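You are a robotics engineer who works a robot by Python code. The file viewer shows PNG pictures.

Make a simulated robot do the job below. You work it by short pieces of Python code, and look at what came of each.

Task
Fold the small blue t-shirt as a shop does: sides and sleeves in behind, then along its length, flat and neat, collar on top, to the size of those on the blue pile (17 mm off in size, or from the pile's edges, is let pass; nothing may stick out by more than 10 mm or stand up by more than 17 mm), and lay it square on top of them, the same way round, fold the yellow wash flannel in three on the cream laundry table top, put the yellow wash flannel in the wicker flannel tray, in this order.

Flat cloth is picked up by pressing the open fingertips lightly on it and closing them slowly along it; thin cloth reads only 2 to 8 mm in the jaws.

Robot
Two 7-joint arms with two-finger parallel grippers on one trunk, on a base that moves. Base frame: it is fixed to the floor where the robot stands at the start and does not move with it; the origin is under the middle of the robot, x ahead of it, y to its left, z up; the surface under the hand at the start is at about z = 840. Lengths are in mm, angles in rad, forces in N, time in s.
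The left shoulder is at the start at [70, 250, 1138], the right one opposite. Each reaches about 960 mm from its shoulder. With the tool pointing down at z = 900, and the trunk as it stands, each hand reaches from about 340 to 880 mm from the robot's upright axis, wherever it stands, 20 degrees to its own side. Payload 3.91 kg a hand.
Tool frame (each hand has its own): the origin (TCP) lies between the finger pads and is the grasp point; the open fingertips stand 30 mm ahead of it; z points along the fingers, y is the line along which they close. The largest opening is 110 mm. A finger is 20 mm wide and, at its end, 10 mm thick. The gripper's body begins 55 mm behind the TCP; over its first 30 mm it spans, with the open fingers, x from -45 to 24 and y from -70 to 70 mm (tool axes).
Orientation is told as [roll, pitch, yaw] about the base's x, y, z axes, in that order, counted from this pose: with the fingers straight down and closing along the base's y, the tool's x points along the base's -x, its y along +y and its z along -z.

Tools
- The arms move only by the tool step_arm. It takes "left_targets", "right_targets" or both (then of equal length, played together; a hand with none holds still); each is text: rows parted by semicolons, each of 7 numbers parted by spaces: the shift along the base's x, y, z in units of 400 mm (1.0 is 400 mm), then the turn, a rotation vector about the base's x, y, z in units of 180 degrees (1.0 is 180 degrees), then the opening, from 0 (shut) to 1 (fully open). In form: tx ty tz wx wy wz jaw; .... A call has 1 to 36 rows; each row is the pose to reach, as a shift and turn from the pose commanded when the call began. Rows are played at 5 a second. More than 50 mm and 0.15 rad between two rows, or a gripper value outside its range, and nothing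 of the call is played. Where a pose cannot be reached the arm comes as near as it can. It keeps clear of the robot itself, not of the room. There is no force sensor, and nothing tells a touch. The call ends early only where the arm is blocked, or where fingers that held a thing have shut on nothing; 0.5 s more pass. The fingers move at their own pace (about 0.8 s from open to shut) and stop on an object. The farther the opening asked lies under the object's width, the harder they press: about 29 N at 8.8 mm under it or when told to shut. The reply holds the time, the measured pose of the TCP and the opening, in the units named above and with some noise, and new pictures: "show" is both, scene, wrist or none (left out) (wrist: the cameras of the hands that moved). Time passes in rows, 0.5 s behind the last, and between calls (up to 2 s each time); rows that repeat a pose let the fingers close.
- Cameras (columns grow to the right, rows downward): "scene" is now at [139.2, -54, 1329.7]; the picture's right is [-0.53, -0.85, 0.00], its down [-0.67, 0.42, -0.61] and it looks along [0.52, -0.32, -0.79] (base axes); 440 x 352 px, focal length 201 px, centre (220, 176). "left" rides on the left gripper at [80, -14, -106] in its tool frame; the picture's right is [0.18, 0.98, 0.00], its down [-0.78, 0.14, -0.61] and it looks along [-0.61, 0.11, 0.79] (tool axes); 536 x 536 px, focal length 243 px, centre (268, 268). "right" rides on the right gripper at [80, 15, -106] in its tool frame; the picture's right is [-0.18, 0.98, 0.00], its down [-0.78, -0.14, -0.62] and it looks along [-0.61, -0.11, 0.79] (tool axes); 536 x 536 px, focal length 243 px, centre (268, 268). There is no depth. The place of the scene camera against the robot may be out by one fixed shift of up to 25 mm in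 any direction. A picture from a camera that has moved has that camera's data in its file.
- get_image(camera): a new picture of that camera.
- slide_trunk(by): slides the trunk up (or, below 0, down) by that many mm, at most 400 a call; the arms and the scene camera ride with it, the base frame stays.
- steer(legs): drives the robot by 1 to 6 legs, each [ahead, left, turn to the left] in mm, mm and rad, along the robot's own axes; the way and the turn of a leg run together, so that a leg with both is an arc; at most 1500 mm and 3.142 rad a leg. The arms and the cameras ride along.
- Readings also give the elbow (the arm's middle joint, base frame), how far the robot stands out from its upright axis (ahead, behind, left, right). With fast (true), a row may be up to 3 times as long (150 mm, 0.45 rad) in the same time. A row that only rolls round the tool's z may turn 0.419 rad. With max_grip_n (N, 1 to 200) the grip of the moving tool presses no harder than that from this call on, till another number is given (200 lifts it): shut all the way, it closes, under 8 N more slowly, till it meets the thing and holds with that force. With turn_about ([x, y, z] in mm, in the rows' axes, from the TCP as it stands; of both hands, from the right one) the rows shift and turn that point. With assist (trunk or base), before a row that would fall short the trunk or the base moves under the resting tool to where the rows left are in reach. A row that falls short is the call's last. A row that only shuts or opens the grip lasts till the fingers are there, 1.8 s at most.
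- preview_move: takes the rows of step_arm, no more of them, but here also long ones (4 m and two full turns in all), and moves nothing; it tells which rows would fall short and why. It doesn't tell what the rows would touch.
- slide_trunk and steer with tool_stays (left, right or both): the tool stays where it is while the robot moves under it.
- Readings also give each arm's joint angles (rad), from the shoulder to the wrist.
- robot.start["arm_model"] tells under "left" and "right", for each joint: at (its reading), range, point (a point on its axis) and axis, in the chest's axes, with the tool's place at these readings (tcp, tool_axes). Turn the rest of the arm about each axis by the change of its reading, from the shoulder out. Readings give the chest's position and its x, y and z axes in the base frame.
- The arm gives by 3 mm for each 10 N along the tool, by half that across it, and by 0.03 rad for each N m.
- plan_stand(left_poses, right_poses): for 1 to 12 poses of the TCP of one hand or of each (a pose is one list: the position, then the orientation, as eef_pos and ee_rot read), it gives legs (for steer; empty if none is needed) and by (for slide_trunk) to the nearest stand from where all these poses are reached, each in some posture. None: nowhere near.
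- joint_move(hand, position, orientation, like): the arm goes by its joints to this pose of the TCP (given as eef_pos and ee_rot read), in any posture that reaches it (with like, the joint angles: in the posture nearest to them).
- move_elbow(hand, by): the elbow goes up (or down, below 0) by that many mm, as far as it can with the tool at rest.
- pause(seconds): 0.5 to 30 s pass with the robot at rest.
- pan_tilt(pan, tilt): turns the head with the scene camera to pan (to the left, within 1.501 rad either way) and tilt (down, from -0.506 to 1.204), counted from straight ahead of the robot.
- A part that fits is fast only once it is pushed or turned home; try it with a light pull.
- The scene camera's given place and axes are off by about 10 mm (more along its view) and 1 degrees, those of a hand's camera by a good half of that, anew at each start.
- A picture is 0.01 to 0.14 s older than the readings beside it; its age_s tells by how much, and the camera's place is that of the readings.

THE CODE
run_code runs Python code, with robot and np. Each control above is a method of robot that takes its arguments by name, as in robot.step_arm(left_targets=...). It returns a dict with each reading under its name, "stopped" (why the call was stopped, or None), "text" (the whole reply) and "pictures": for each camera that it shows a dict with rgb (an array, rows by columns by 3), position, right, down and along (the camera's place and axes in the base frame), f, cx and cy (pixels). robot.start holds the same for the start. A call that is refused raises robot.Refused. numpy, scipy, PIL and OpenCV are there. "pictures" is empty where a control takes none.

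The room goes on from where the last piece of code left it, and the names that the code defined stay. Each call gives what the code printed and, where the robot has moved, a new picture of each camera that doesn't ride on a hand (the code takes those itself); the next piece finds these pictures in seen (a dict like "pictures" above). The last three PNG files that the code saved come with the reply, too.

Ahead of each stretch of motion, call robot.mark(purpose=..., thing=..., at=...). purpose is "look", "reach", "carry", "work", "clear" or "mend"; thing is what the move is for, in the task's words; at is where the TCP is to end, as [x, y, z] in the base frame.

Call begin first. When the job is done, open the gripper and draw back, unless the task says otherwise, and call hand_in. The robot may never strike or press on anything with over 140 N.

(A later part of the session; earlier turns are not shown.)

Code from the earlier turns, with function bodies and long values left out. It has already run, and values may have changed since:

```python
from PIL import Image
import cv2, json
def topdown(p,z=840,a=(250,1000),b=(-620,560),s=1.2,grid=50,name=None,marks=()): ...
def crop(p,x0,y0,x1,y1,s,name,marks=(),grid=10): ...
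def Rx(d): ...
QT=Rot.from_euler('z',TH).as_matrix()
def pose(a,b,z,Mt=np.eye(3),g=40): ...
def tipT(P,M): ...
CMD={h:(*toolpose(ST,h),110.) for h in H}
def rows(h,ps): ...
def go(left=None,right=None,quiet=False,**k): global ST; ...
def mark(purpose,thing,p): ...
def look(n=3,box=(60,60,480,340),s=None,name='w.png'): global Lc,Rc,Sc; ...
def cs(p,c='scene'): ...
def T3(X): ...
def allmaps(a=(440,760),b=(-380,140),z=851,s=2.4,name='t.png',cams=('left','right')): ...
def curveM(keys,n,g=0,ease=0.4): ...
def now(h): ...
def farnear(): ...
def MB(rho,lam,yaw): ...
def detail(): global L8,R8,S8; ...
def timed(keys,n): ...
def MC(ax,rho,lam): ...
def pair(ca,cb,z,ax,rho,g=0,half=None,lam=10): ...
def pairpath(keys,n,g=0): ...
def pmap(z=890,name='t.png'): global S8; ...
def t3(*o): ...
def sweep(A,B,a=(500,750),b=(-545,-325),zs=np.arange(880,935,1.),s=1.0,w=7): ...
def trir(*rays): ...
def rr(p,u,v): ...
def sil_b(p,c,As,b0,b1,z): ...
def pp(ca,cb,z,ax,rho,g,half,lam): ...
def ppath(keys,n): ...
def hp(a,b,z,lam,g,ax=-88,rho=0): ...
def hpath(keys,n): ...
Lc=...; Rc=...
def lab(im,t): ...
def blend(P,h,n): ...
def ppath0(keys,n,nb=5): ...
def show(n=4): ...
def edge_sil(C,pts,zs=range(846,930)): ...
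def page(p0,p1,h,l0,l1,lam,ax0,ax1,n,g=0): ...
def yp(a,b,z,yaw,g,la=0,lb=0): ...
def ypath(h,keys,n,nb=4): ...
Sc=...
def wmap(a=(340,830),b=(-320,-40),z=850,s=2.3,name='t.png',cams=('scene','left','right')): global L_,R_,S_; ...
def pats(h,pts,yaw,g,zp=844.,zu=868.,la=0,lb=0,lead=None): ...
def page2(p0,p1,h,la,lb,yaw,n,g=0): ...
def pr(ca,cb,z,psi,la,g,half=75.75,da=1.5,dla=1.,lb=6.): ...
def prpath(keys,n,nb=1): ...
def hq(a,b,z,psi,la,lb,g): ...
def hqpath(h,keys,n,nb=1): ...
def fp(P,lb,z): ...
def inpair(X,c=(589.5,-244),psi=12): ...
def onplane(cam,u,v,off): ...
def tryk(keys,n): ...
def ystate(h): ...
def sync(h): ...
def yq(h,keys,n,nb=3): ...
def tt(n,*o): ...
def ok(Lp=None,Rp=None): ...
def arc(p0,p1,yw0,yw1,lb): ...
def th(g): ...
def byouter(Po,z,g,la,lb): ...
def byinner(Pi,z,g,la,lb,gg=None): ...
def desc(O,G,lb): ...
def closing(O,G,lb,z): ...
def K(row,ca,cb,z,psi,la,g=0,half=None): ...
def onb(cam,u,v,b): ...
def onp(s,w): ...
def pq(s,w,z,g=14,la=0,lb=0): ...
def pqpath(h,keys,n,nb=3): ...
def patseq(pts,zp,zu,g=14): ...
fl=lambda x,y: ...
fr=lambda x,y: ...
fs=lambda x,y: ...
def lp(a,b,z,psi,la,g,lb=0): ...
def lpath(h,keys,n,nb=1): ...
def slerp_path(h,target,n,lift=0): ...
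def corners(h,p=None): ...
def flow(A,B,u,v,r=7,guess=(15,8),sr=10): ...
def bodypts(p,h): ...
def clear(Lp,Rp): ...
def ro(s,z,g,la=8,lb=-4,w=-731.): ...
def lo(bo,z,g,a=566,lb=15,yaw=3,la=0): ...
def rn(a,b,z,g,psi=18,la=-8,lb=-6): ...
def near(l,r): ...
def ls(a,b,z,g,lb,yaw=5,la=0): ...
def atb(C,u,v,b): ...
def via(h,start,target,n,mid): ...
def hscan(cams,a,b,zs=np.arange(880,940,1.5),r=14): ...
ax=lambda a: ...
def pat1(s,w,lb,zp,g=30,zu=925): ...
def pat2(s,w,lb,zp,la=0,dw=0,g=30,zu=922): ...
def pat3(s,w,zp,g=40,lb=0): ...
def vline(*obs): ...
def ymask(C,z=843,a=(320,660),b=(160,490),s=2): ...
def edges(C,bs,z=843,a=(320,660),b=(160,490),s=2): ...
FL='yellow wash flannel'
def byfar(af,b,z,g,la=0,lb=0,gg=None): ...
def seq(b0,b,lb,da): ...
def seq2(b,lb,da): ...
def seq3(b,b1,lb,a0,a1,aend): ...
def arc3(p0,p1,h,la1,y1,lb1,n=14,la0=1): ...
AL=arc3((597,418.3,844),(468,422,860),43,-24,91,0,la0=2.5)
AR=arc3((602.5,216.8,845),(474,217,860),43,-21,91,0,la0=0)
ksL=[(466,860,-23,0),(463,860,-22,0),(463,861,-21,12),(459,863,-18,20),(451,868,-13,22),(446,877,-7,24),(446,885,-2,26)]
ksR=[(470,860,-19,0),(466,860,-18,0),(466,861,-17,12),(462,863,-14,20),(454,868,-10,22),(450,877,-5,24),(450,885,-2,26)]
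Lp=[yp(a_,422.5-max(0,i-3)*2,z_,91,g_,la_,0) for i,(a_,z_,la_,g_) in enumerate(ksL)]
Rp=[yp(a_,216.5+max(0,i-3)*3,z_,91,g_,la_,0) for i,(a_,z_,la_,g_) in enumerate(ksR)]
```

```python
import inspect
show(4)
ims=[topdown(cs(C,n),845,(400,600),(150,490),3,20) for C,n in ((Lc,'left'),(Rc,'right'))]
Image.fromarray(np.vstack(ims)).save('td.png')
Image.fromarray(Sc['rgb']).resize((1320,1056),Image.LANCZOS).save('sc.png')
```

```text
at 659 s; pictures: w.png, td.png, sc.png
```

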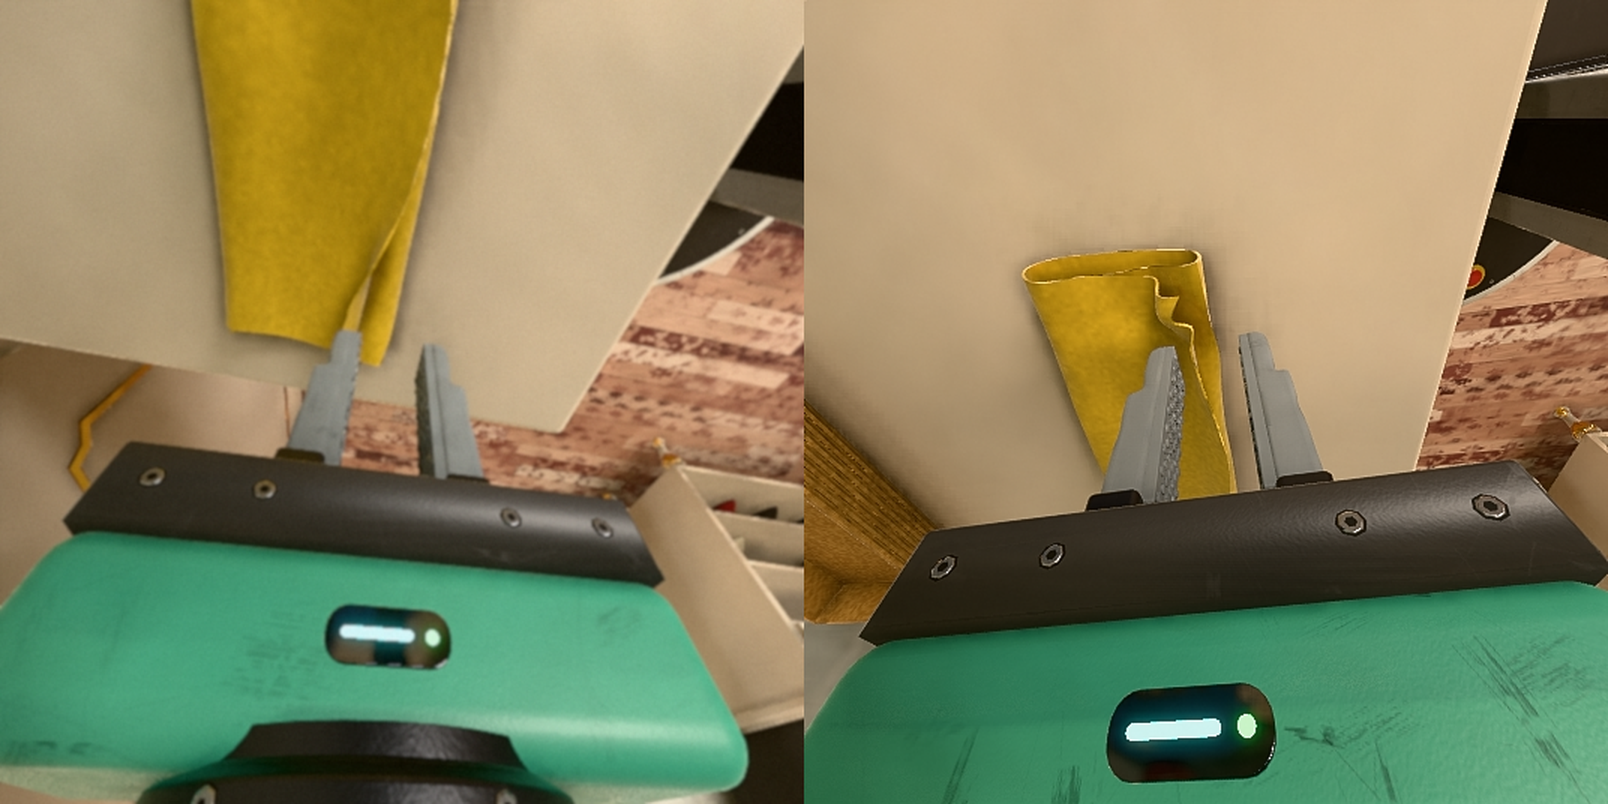

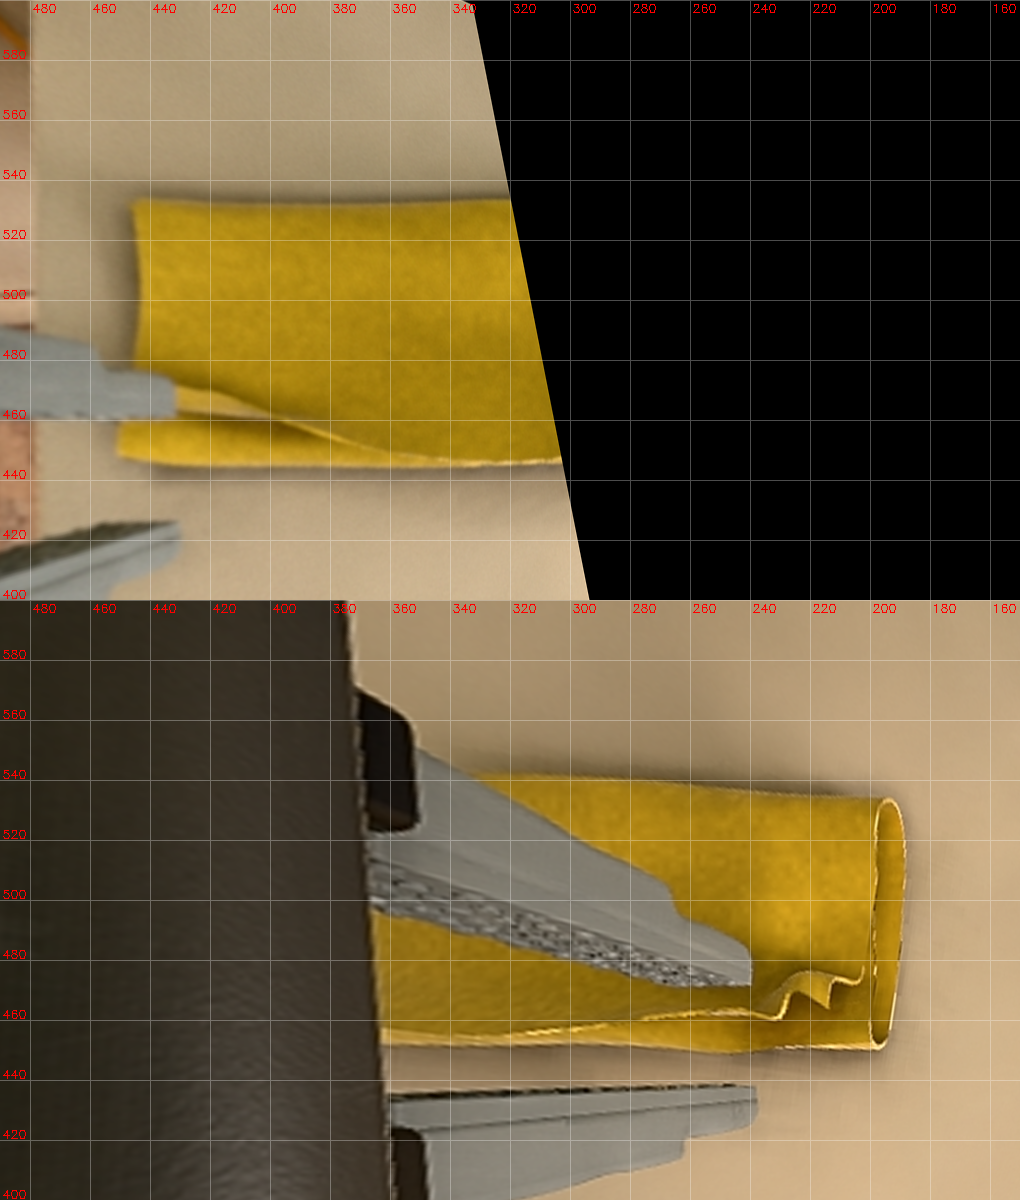

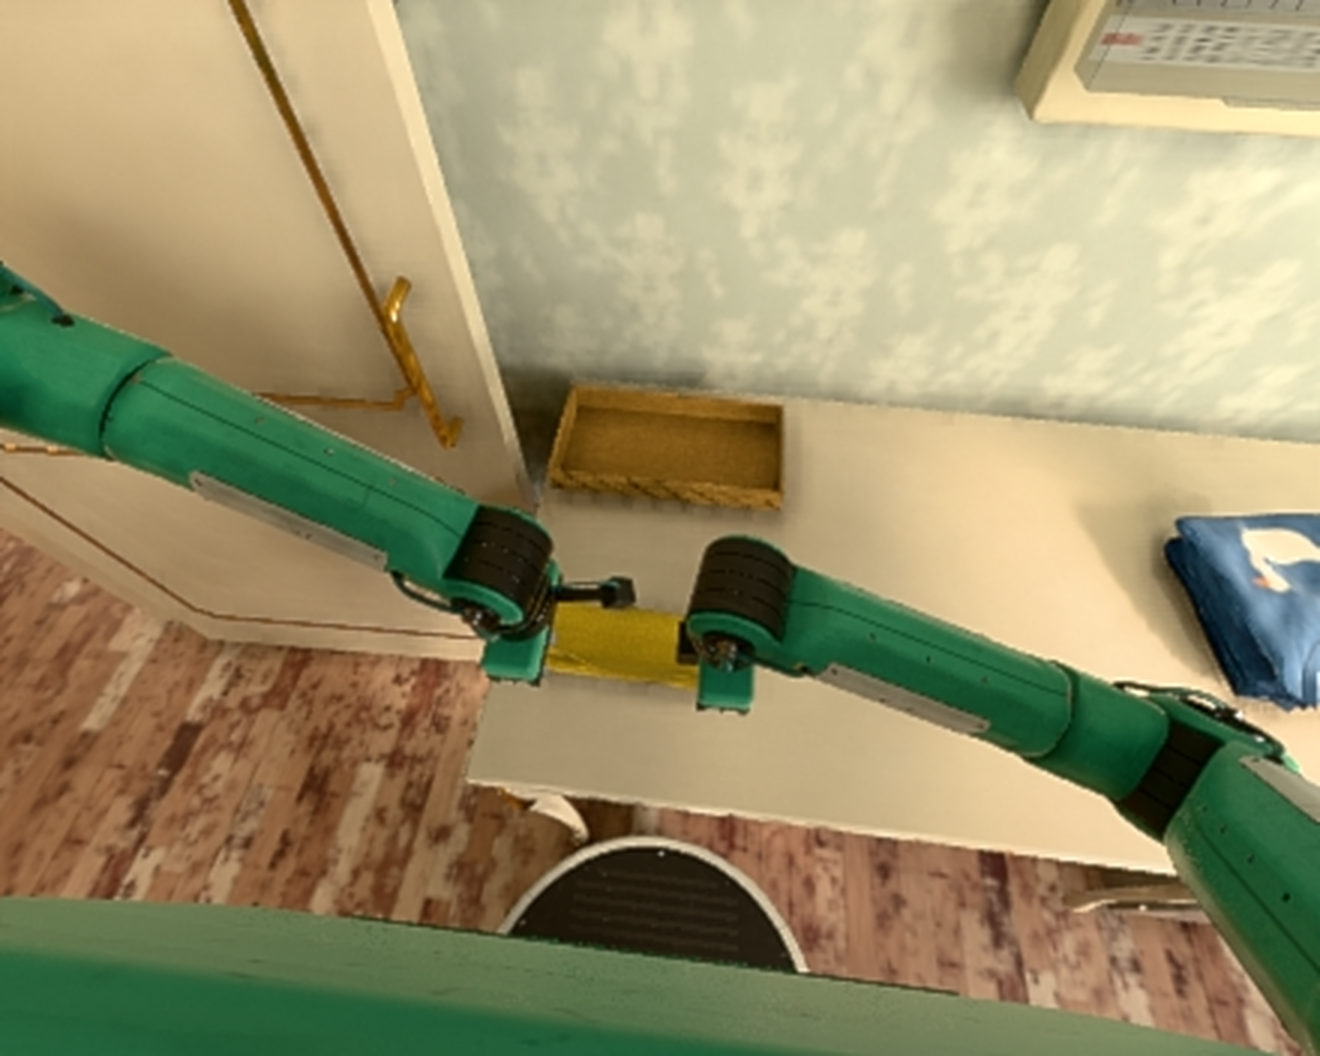

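```python
look(10)
a=cv2.resize(Rc['rgb'][150:290,135:295],None,fx=7,fy=7,interpolation=cv2.INTER_CUBIC)
Image.fromarray(a).save('r.png')
a=cv2.resize(Lc['rgb'][110:260,140:300],None,fx=7,fy=7,interpolation=cv2.INTER_CUBIC)
Image.fromarray(a).save('l.png')
for C,n in ((Lc,'left'),(Rc,'right')): print(n,T3(cs(C,n)['position']))
```

```text
left [ 451.8  332.  1022.4]
right [ 434.7  150.6 1011.2]
at 659 s; pictures: w.png, r.png, l.png
```

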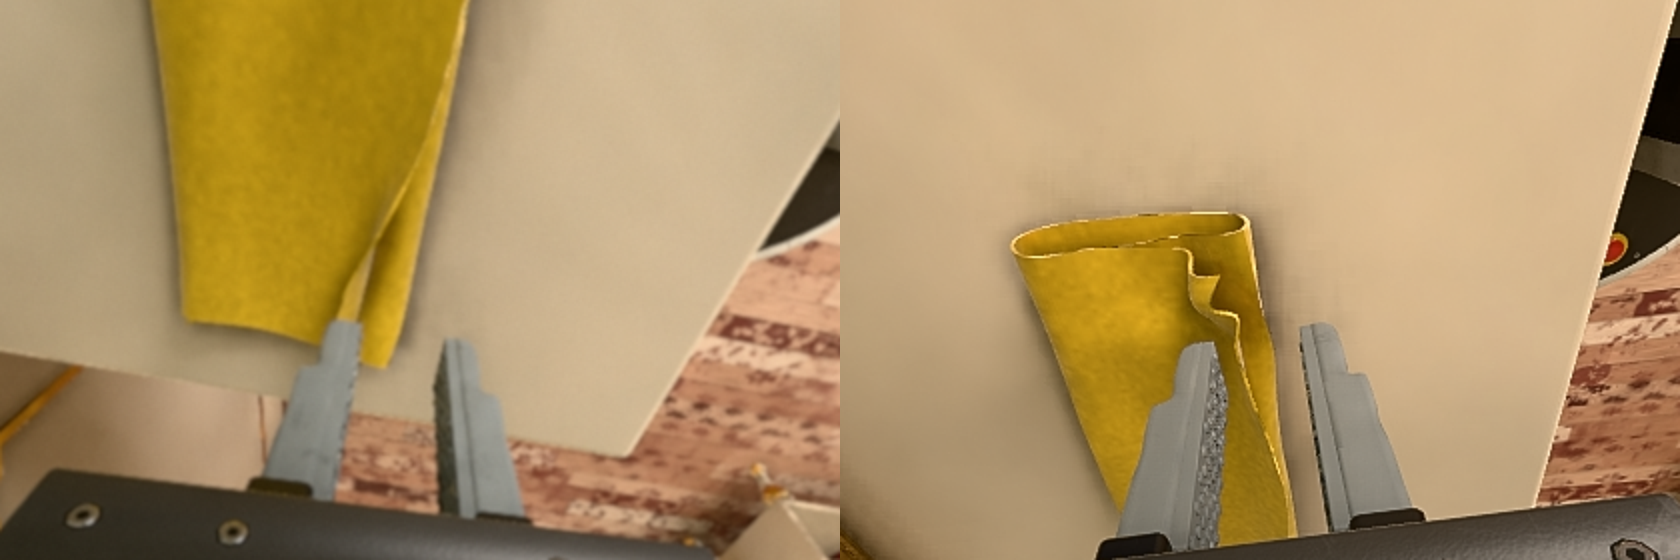

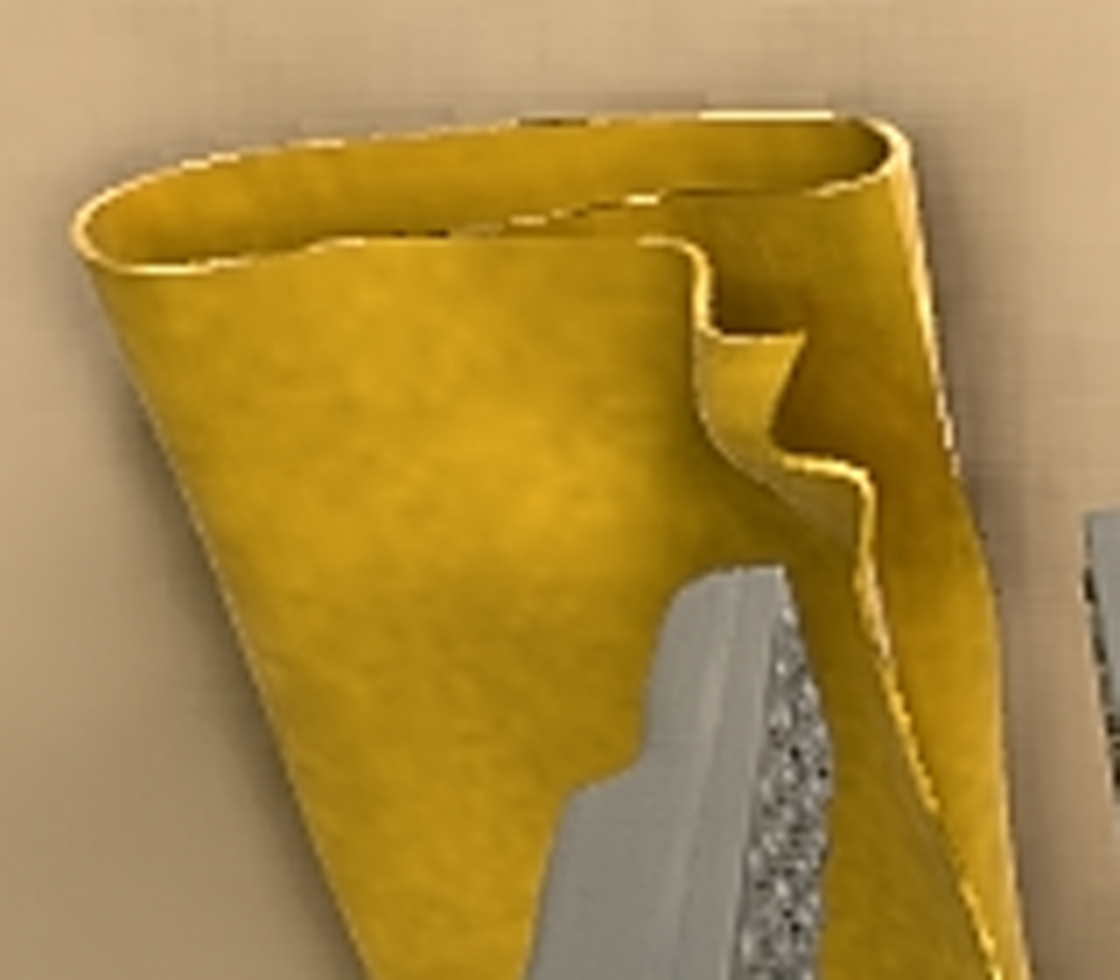

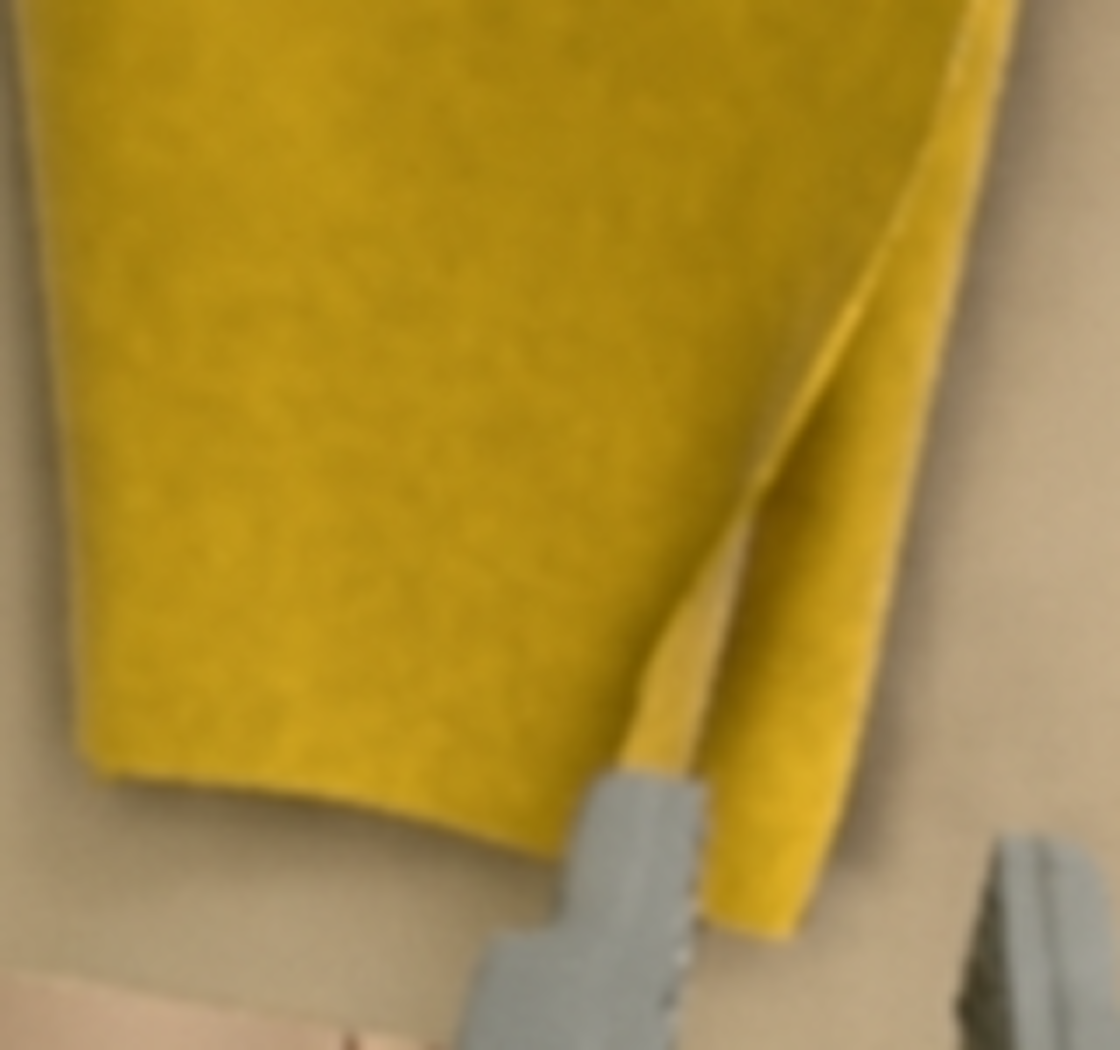

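```python
L0,R0,S0=Lc,Rc,Sc
tl=byfar(498,418,882,6,1.5);tr=byfar(501,210,882,6,1.5)
Lp=slerp_path('left',tl,3);Rp=slerp_path('right',tr,3)
print(ok(Lp,Rp),clear(Lp,Rp))
mark('reach',FL,tr)
r=go(Lp,Rp)
show(6)
ims=[topdown(cs(C,n),845,(400,600),(150,490),3,20) for C,n in ((Lc,'left'),(Rc,'right'))]
Image.fromarray(np.vstack(ims)).save('td.png')
for C,n in ((Lc,'left'),(Rc,'right')): print(n,T3(cs(C,n)['position']))
```

```text
Traceback (most recent call last):
  File "code285", line 3, in <module>
    tl=byfar(498,418,882,6,1.5);tr=byfar(501,210,882,6,1.5)
  File "code272", line 3, in byfar
    return yp(af-g/2*np.cos(np.radians(la)),b,z+g/2*np.sin(np.radians(la)),91,g if gg is None else gg,la,lb)
  File "code107", line 1, in yp
    def yp(a,b,z,yaw,g,la=0,lb=0): return pose(a,b,z,Ry(la)@Rx(-lb)@Rz(yaw),g)   # la: body toward +a, lb: body toward +b
                                          ~~~~^^^^^^^^^^^^^^^^^^^^^^^^^^^^^^^^
  File "code13", line 7, in pose
    M=QT@Mt@R0
      ~~~~~^~~
ValueError: matmul: Input operand 1 does not have enough dimensions (has 0, gufunc core with signature (n?,k),(k,m?)->(n?,m?) requires 1)
at 659 s; pictures: none, as the robot has not moved
```

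```python
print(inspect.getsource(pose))
Rold=R0; Lold=L0; Sold=S0
R0=np.diag([-1.,1.,-1.])
p=yp(446,416.5,885,91,26,-2)
print(p[0]-CMD['left'][0], np.abs(p[1]-CMD['left'][1]).max())
import re
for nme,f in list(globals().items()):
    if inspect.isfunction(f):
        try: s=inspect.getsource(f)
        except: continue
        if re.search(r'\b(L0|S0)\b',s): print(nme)
```

```text
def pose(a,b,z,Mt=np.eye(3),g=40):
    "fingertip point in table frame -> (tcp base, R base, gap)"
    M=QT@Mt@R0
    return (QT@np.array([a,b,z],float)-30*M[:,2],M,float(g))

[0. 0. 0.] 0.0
at 659 s; pictures: none, as the robot has not moved
```

```python
tl=byfar(498,418,882,6,1.5);tr=byfar(501,210,882,6,1.5)
Lp=slerp_path('left',tl,3);Rp=slerp_path('right',tr,3)
good=ok(Lp,Rp);print(good,clear(Lp,Rp))
if good:
    mark('reach',FL,tr)
    r=go(Lp,Rp)
    show(6)
    ims=[topdown(cs(C,n),845,(400,600),(150,490),3,20) for C,n in ((Lc,'left'),(Rc,'right'))]
    Image.fromarray(np.vstack(ims)).save('td.png')
    for C,n in ((Lc,'left'),(Rc,'right')): print(n,T3(cs(C,n)['position']))
    a=cv2.resize(Rc['rgb'][150:290,195:355],None,fx=7,fy=7,interpolation=cv2.INTER_CUBIC)
    Image.fromarray(a).save('r.png')
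```

```text
left 3 [24.337  0.023]
right 3 [24.986  0.023]
every row is in reach
True [50, 59, 63]
left tip [495.1 418.6 881.5] cmd [495.  418.  882.1] roterr [ 0.1 -0.   0.2] gap 5.1 q [ 1.49  0.61 -2.14  2.04 -1.91  1.07 -0.04]
right tip [497.7 210.8 882.5] cmd [498.  210.  882.1] roterr [ 0.  -0.4  0.1] gap 6.5 q [ 0.67  0.44 -1.17  1.96 -2.32  1.78  2.84]
t 660.6 stopped None chest [176.1, 209.5, 1324.4]
left [ 508.7  333.9 1017.3]
right [ 491.   134.8 1008.6]
at 661 s; pictures: scene, w.png, td.png, r.png
```

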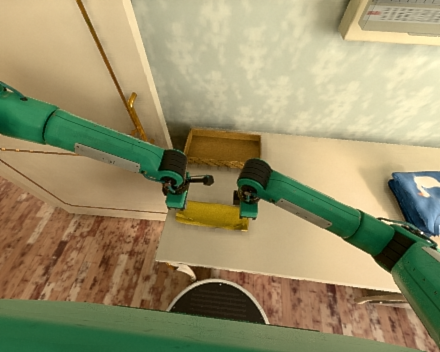

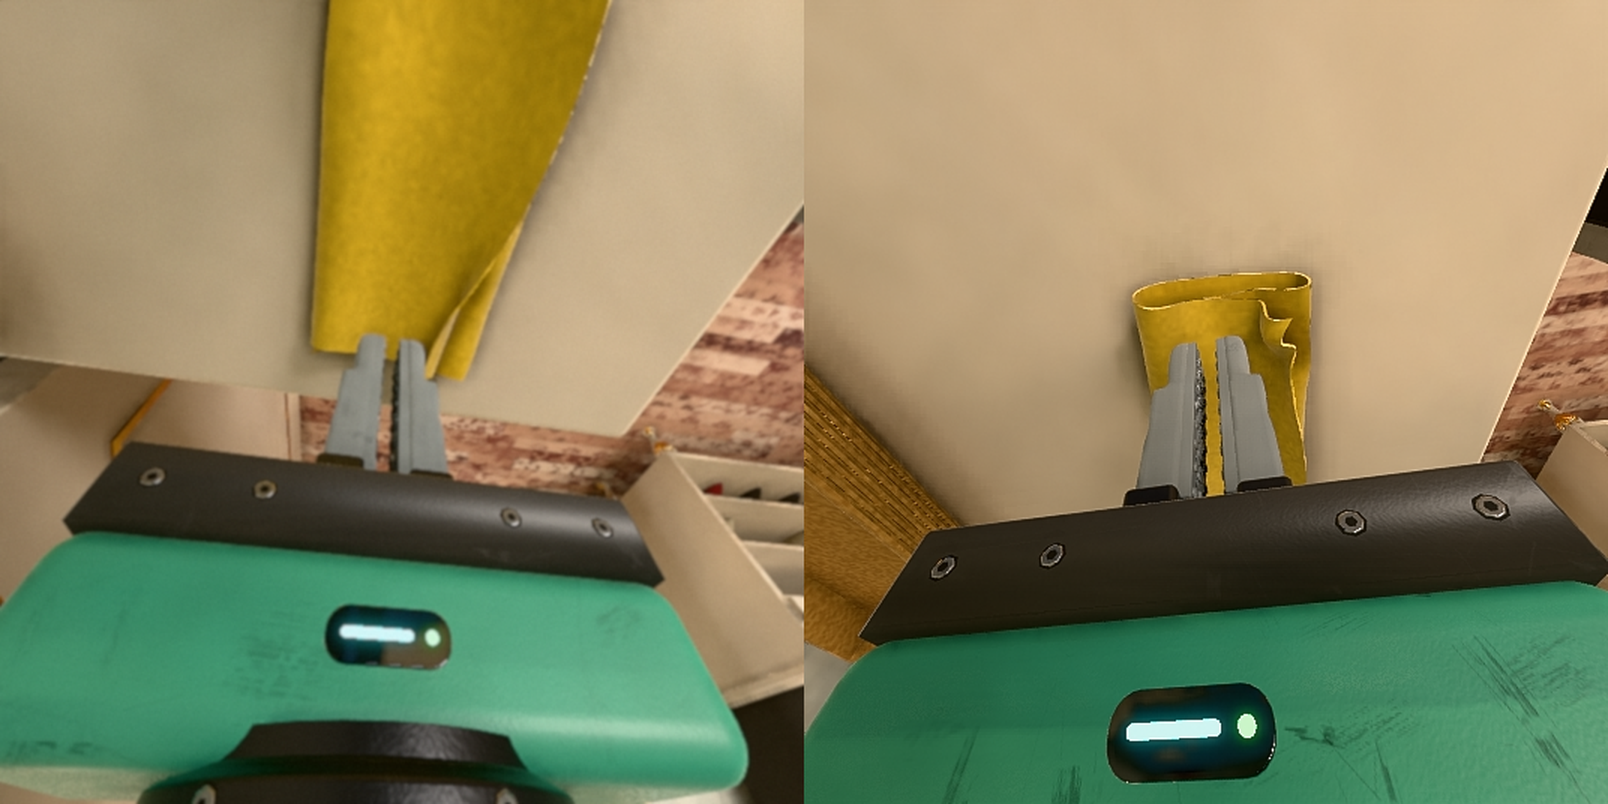

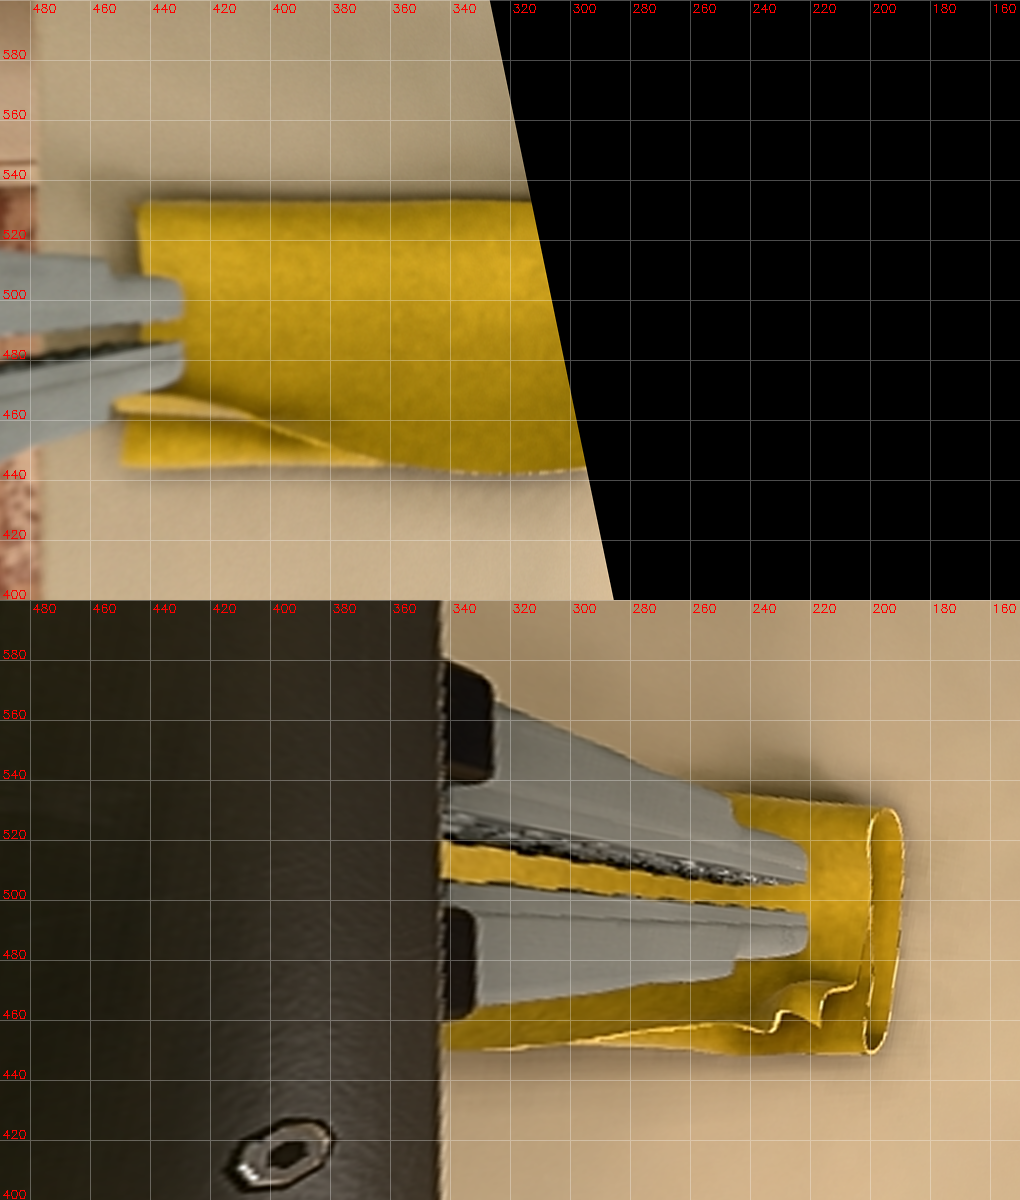

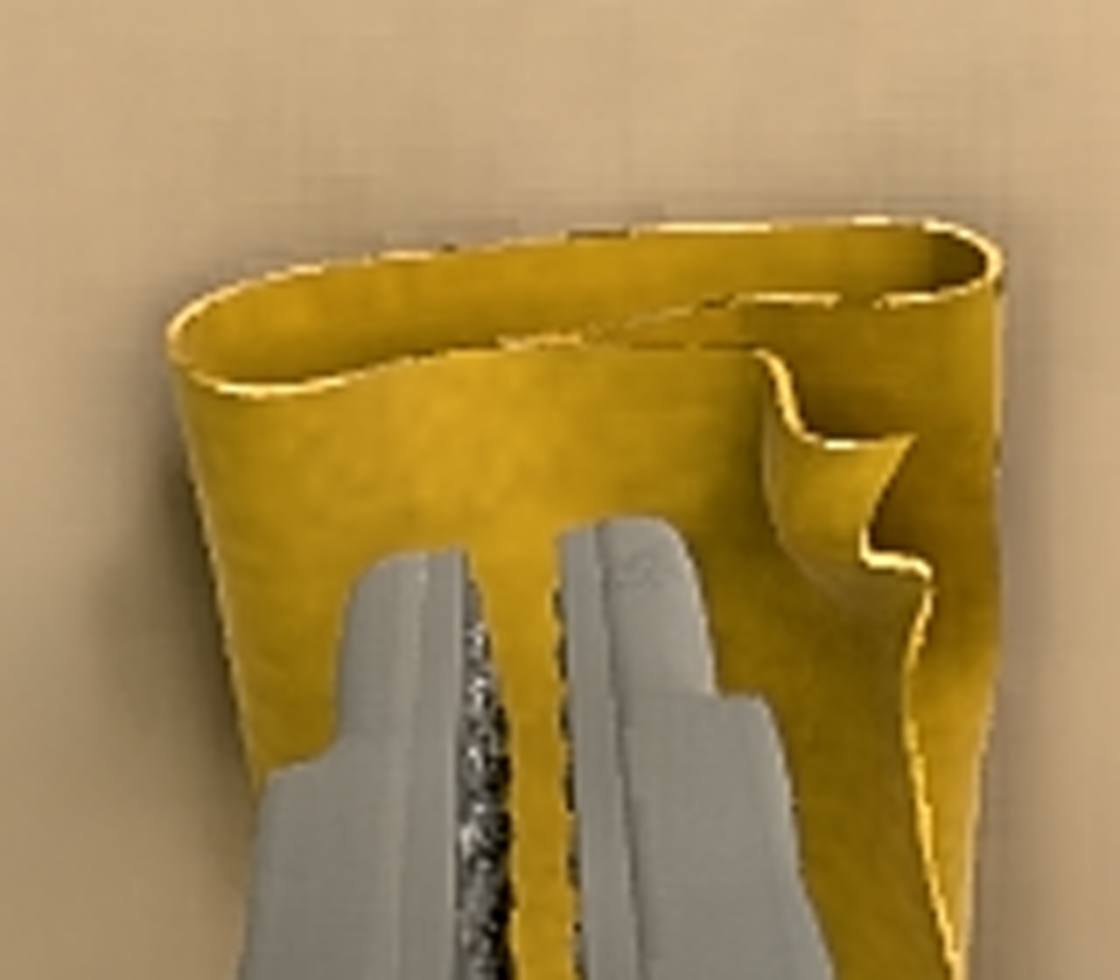

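```python
Lp=[byfar(498,b,z,6,1.5) for b,z in ((421,866),(423,853),(423,847),(423,844))]
Rp=[byfar(501,209,z,6,1.5) for z in (866,854,848,845)]
print(ok(Lp,Rp))
mark('work',FL,Rp[-1])
r=go(Lp,Rp)
show(4)
```

```text
left 4 [16.279  0.   ]
right 4 [16.031  0.   ]
every row is in reach
True
left tip [495.3 423.9 846.1] cmd [495.  423.  844.1] roterr [ 0.1 -0.1  0.2] gap 5.1 q [ 1.44  0.6  -2.17  1.98 -1.97  1.02 -0.04]
right tip [497.9 210.1 847.4] cmd [498.  209.  845.1] roterr [ 0.1 -0.6 -0. ] gap 6.5 q [ 0.63  0.45 -1.2   1.9  -2.37  1.71  2.81]
t 661.7 stopped None chest [175.1, 210.1, 1324.8]
at 662 s; pictures: scene, w.png
```

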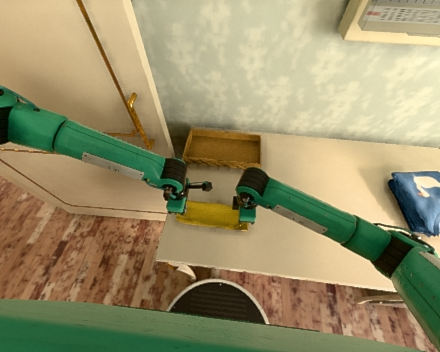

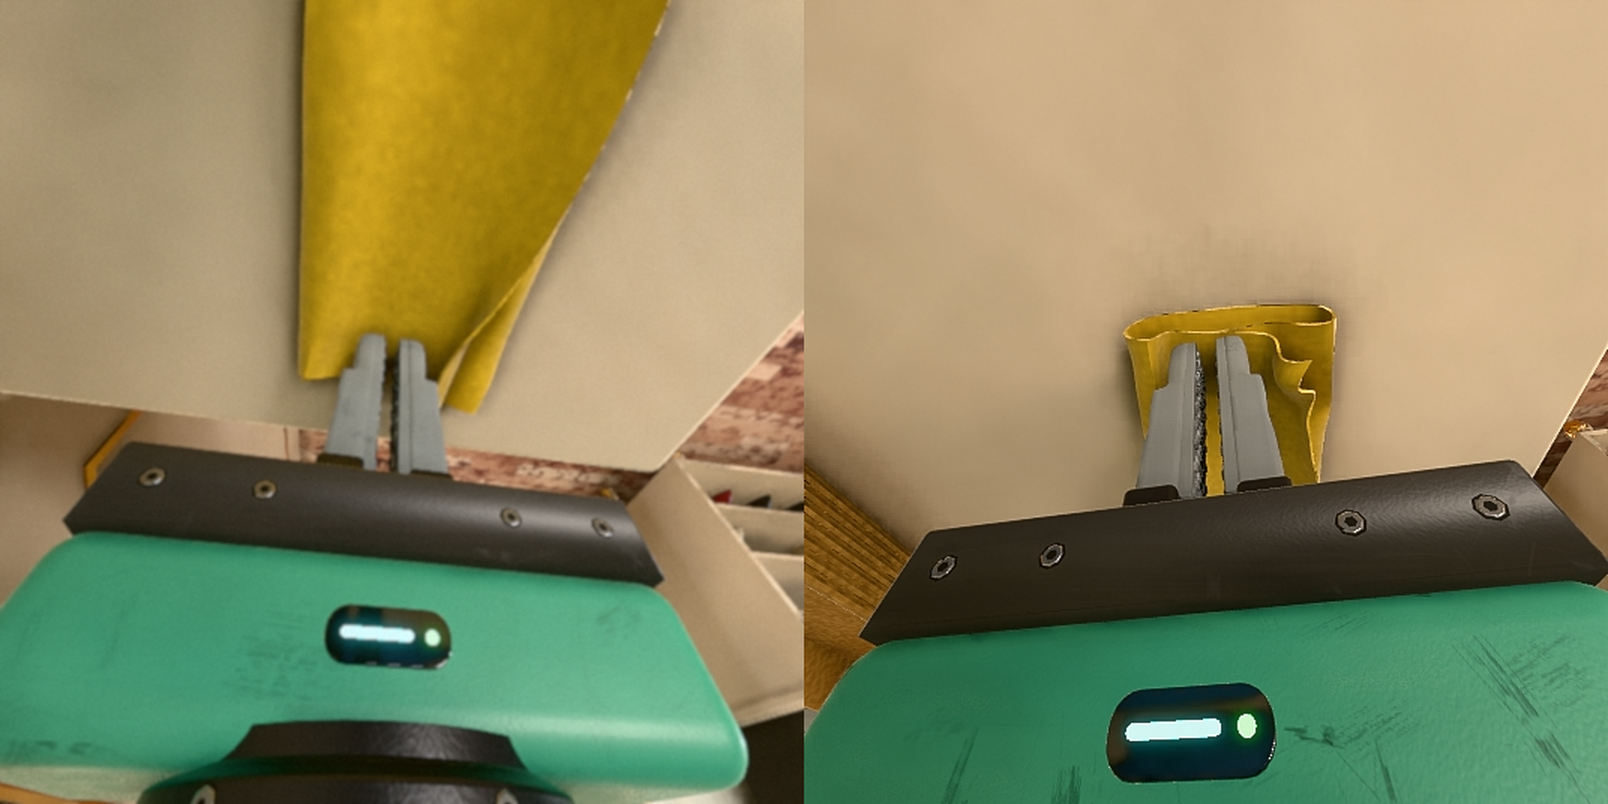

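```python
gs=[6,13,19,25,31,37,43,48]
Lp=[byfar(498,423,843,g,1.5) for g in gs]
Rp=[byfar(501,209,844,g,1.5) for g in gs]
print(ok(Lp,Rp))
mark('work',FL,Rp[-1])
r=go(Lp,Rp)
show(4)
```

```text
left 8 [3.5 0. ]
right 8 [3.5 0. ]
every row is in reach
True
left tip [476.5 423.5 846.1] cmd [474.  423.  843.6] roterr [-0.  -0.3 -0. ] gap 47.9 q [ 1.42  0.61 -2.17  2.03 -2.02  1.03  0.01]
right tip [477.9 210.5 847.3] cmd [477.  209.  844.6] roterr [-0.1 -0.7  0.1] gap 47.9 q [ 0.62  0.46 -1.22  1.95 -2.39  1.72  2.85]
t 663.6 stopped None chest [175.6, 209.8, 1324.9]
at 664 s; pictures: scene, w.png
```

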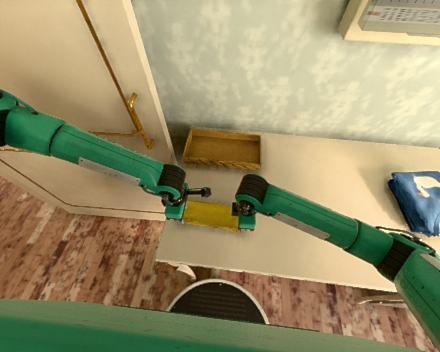

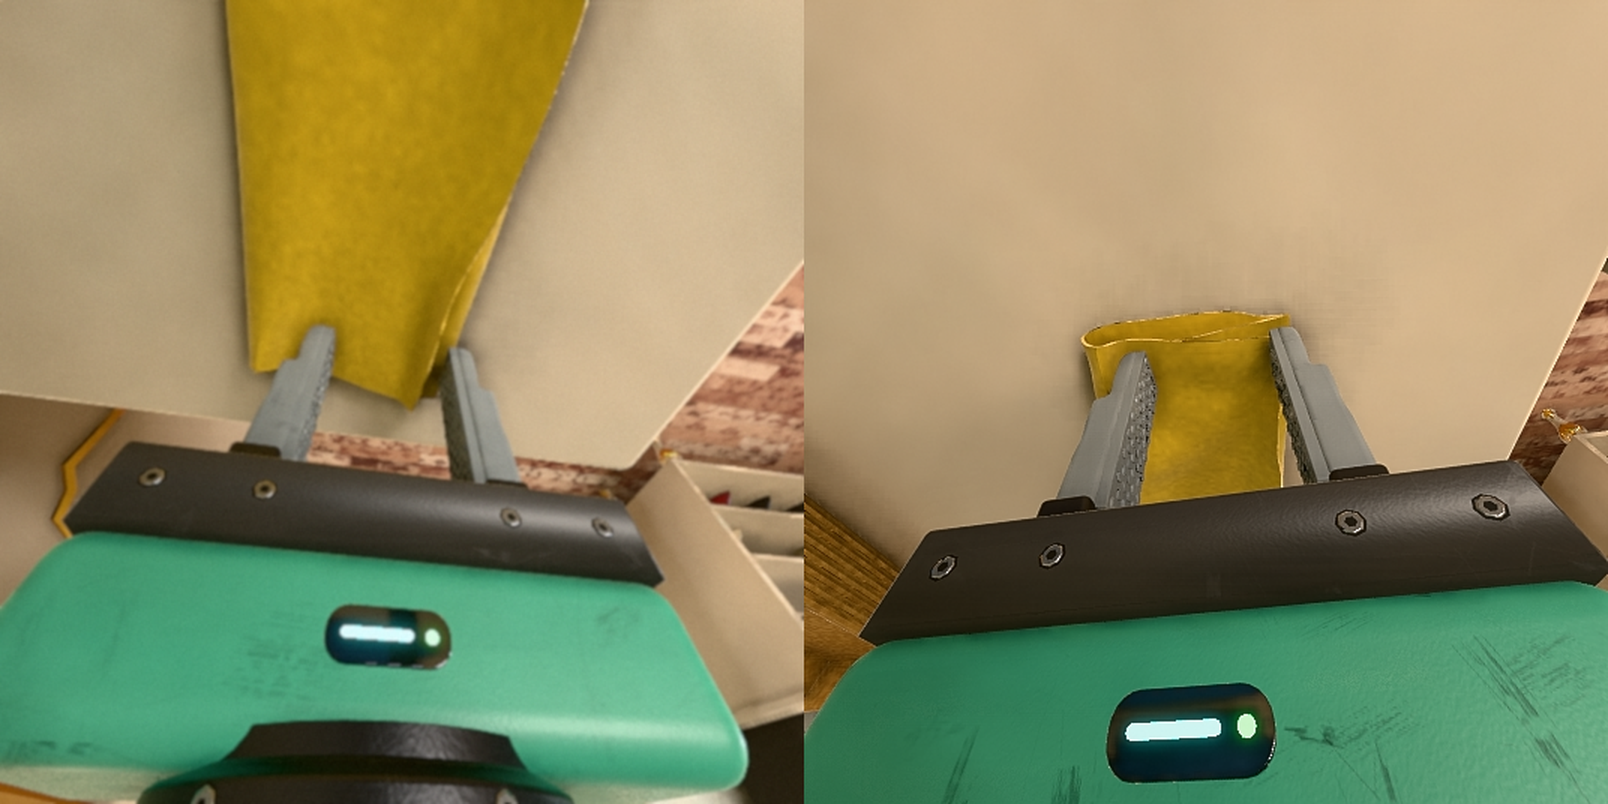

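```python
Lp=[byfar(498,423,z,48,1.5) for z in (850,862)];Rp=[byfar(501,209,z,48,1.5) for z in (851,863)]
Lp+=via('left',Lp[-1],yp(460,412,886,91,36,0),3,[(0.4,470,420,878)])
Rp+=via('right',Rp[-1],yp(463,222,886,91,36,0),3,[(0.4,473,212,878)])
print(ok(Lp,Rp),clear(Lp,Rp))
mark('clear',FL,Rp[-1])
r=go(Lp,Rp)
show(6)
ims=[topdown(cs(C,n),847,(400,600),(150,490),3,20) for C,n in ((Lc,'left'),(Rc,'right'))]
Image.fromarray(np.vstack(ims)).save('td.png')
for C,n in ((Lc,'left'),(Rc,'right')): print(n,T3(cs(C,n)['position']))
```

```text
left 5 [14.369  0.01 ]
right 5 [13.465  0.01 ]
every row is in reach
True [69, 69, 64, 57, 45]
left tip [459.8 413.2 886.3] cmd [460. 412. 886.] roterr [ 0.3  0.1 -0.1] gap 36.4 q [ 1.48  0.61 -2.15  2.15 -2.02  1.1   0.09]
right tip [462.3 223.3 886.2] cmd [463. 222. 886.] roterr [ 0.  -0.4 -0.3] gap 36.3 q [ 0.64  0.43 -1.21  2.05 -2.38  1.82  2.93]
t 665.0 stopped None chest [175.8, 209.9, 1324.7]
left [ 469.7  328.3 1022.2]
right [ 452.   147.4 1012.1]
at 665 s; pictures: scene, w.png, td.png
```

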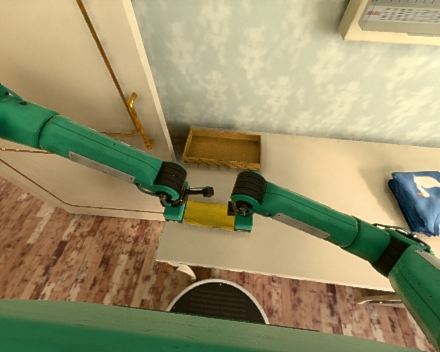

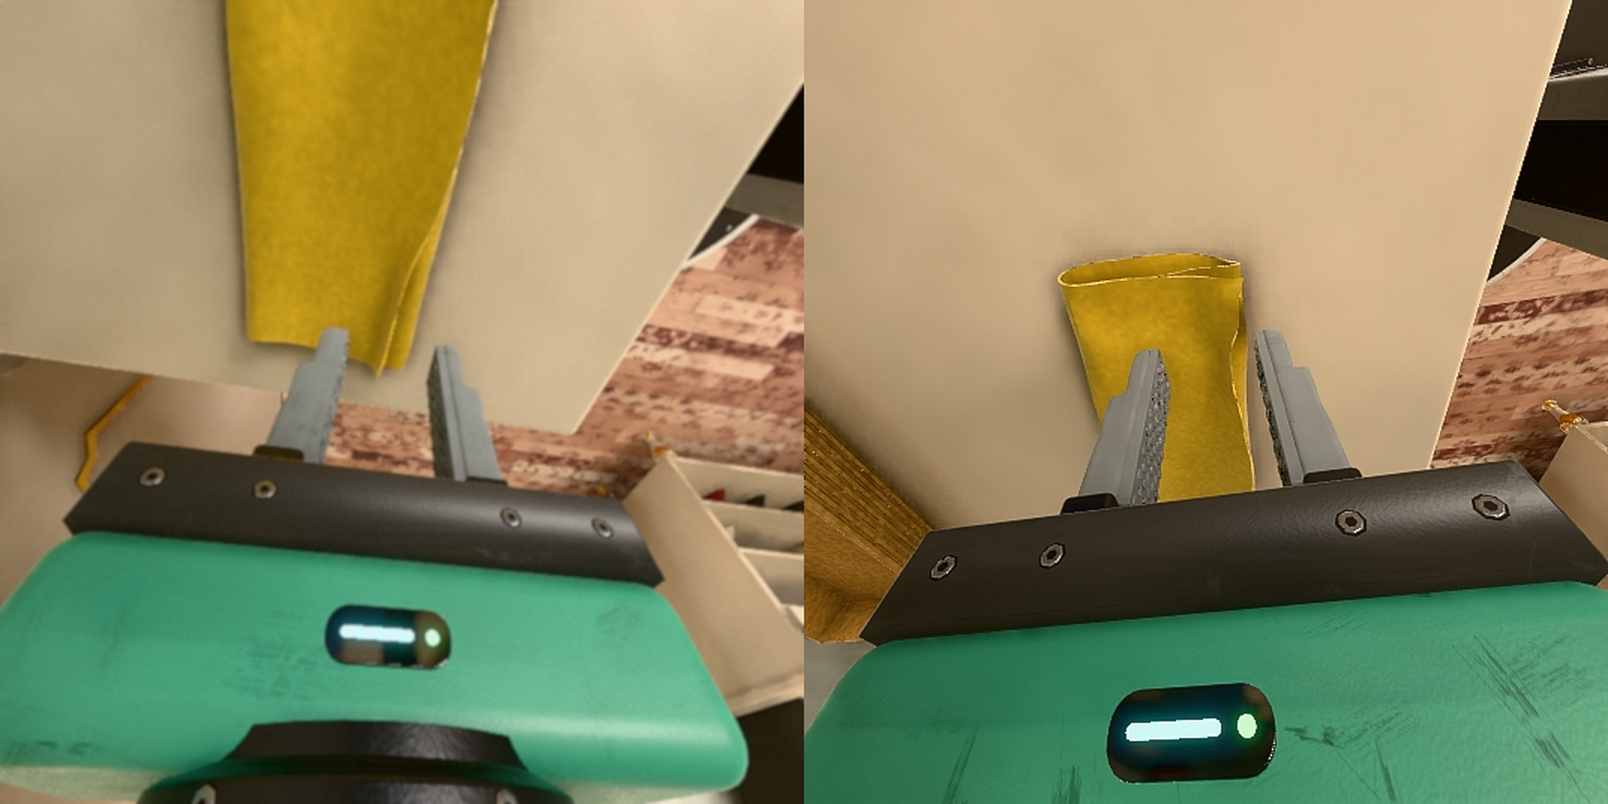

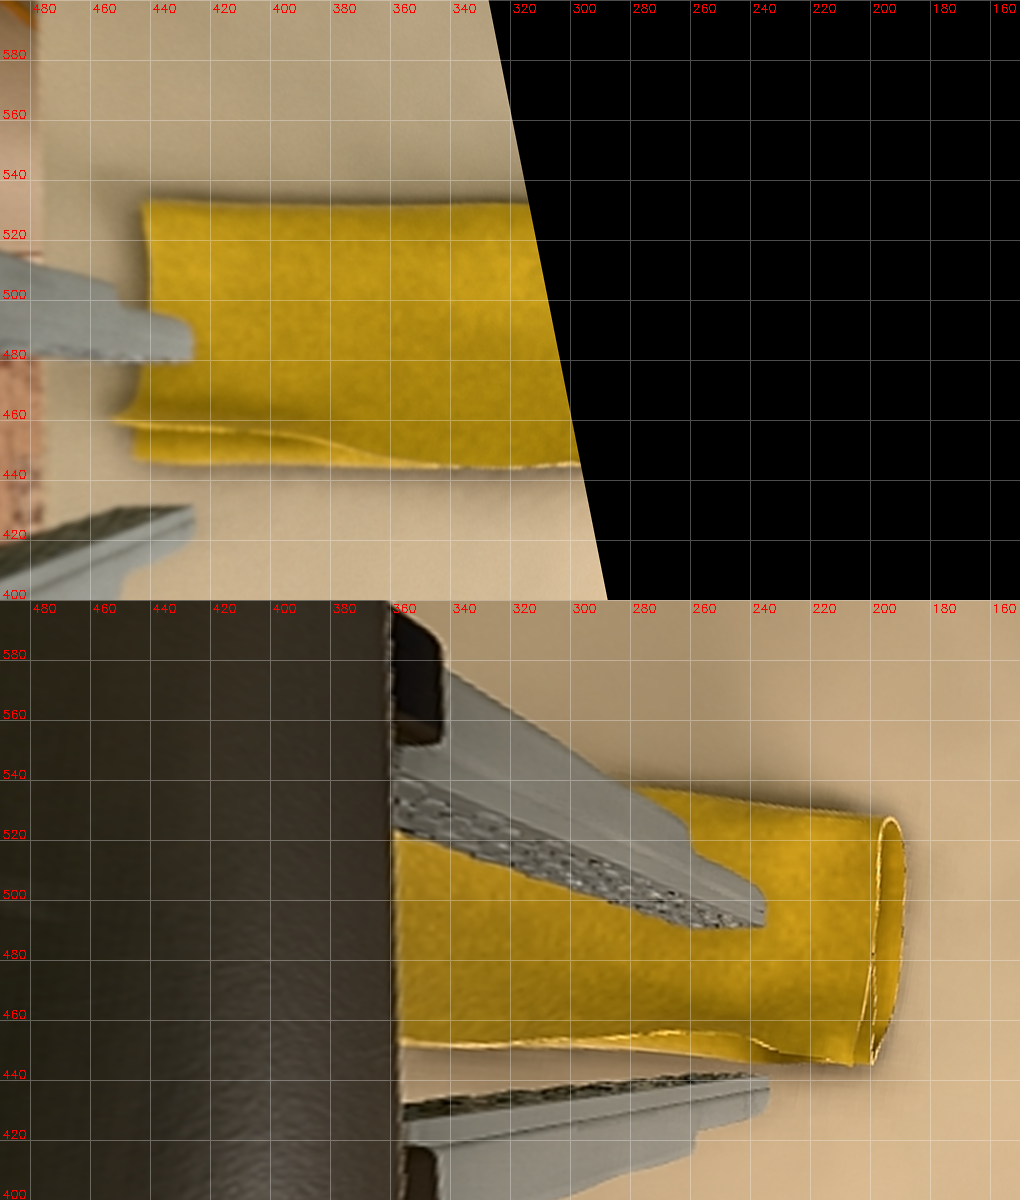

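```python
Lp=via('left',CMD['left'],byfar(493,422,856,7,0.5),4,[(0.5,480,419,878)])
Lp+=[byfar(493,422,z,7,0.5) for z in (848,843.5)]
Lp+=[byfar(493,422,842.5,g,0.3) for g in (13,19,25,30)]
print(ok(Lp,None))
mark('work',FL,Lp[-1])
r=go(Lp,None)
show(4)
```

```text
left 10 [13.702  0.003]
every row is in reach
True
left tip [480.7 422.2 846. ] cmd [478.  422.  842.6] roterr [ 0.1 -0.3 -0.1] gap 28.8 q [ 1.43  0.6  -2.18  2.03 -2.04  1.03  0.03]
right tip [462.2 223.  886.2] cmd [463. 222. 886.] roterr [ 0.  -0.3 -0.2] gap 36.3 q [ 0.64  0.43 -1.21  2.05 -2.38  1.82  2.93]
t 667.5 stopped None chest [175.6, 209.5, 1324.6]
at 667 s; pictures: scene, w.png
```

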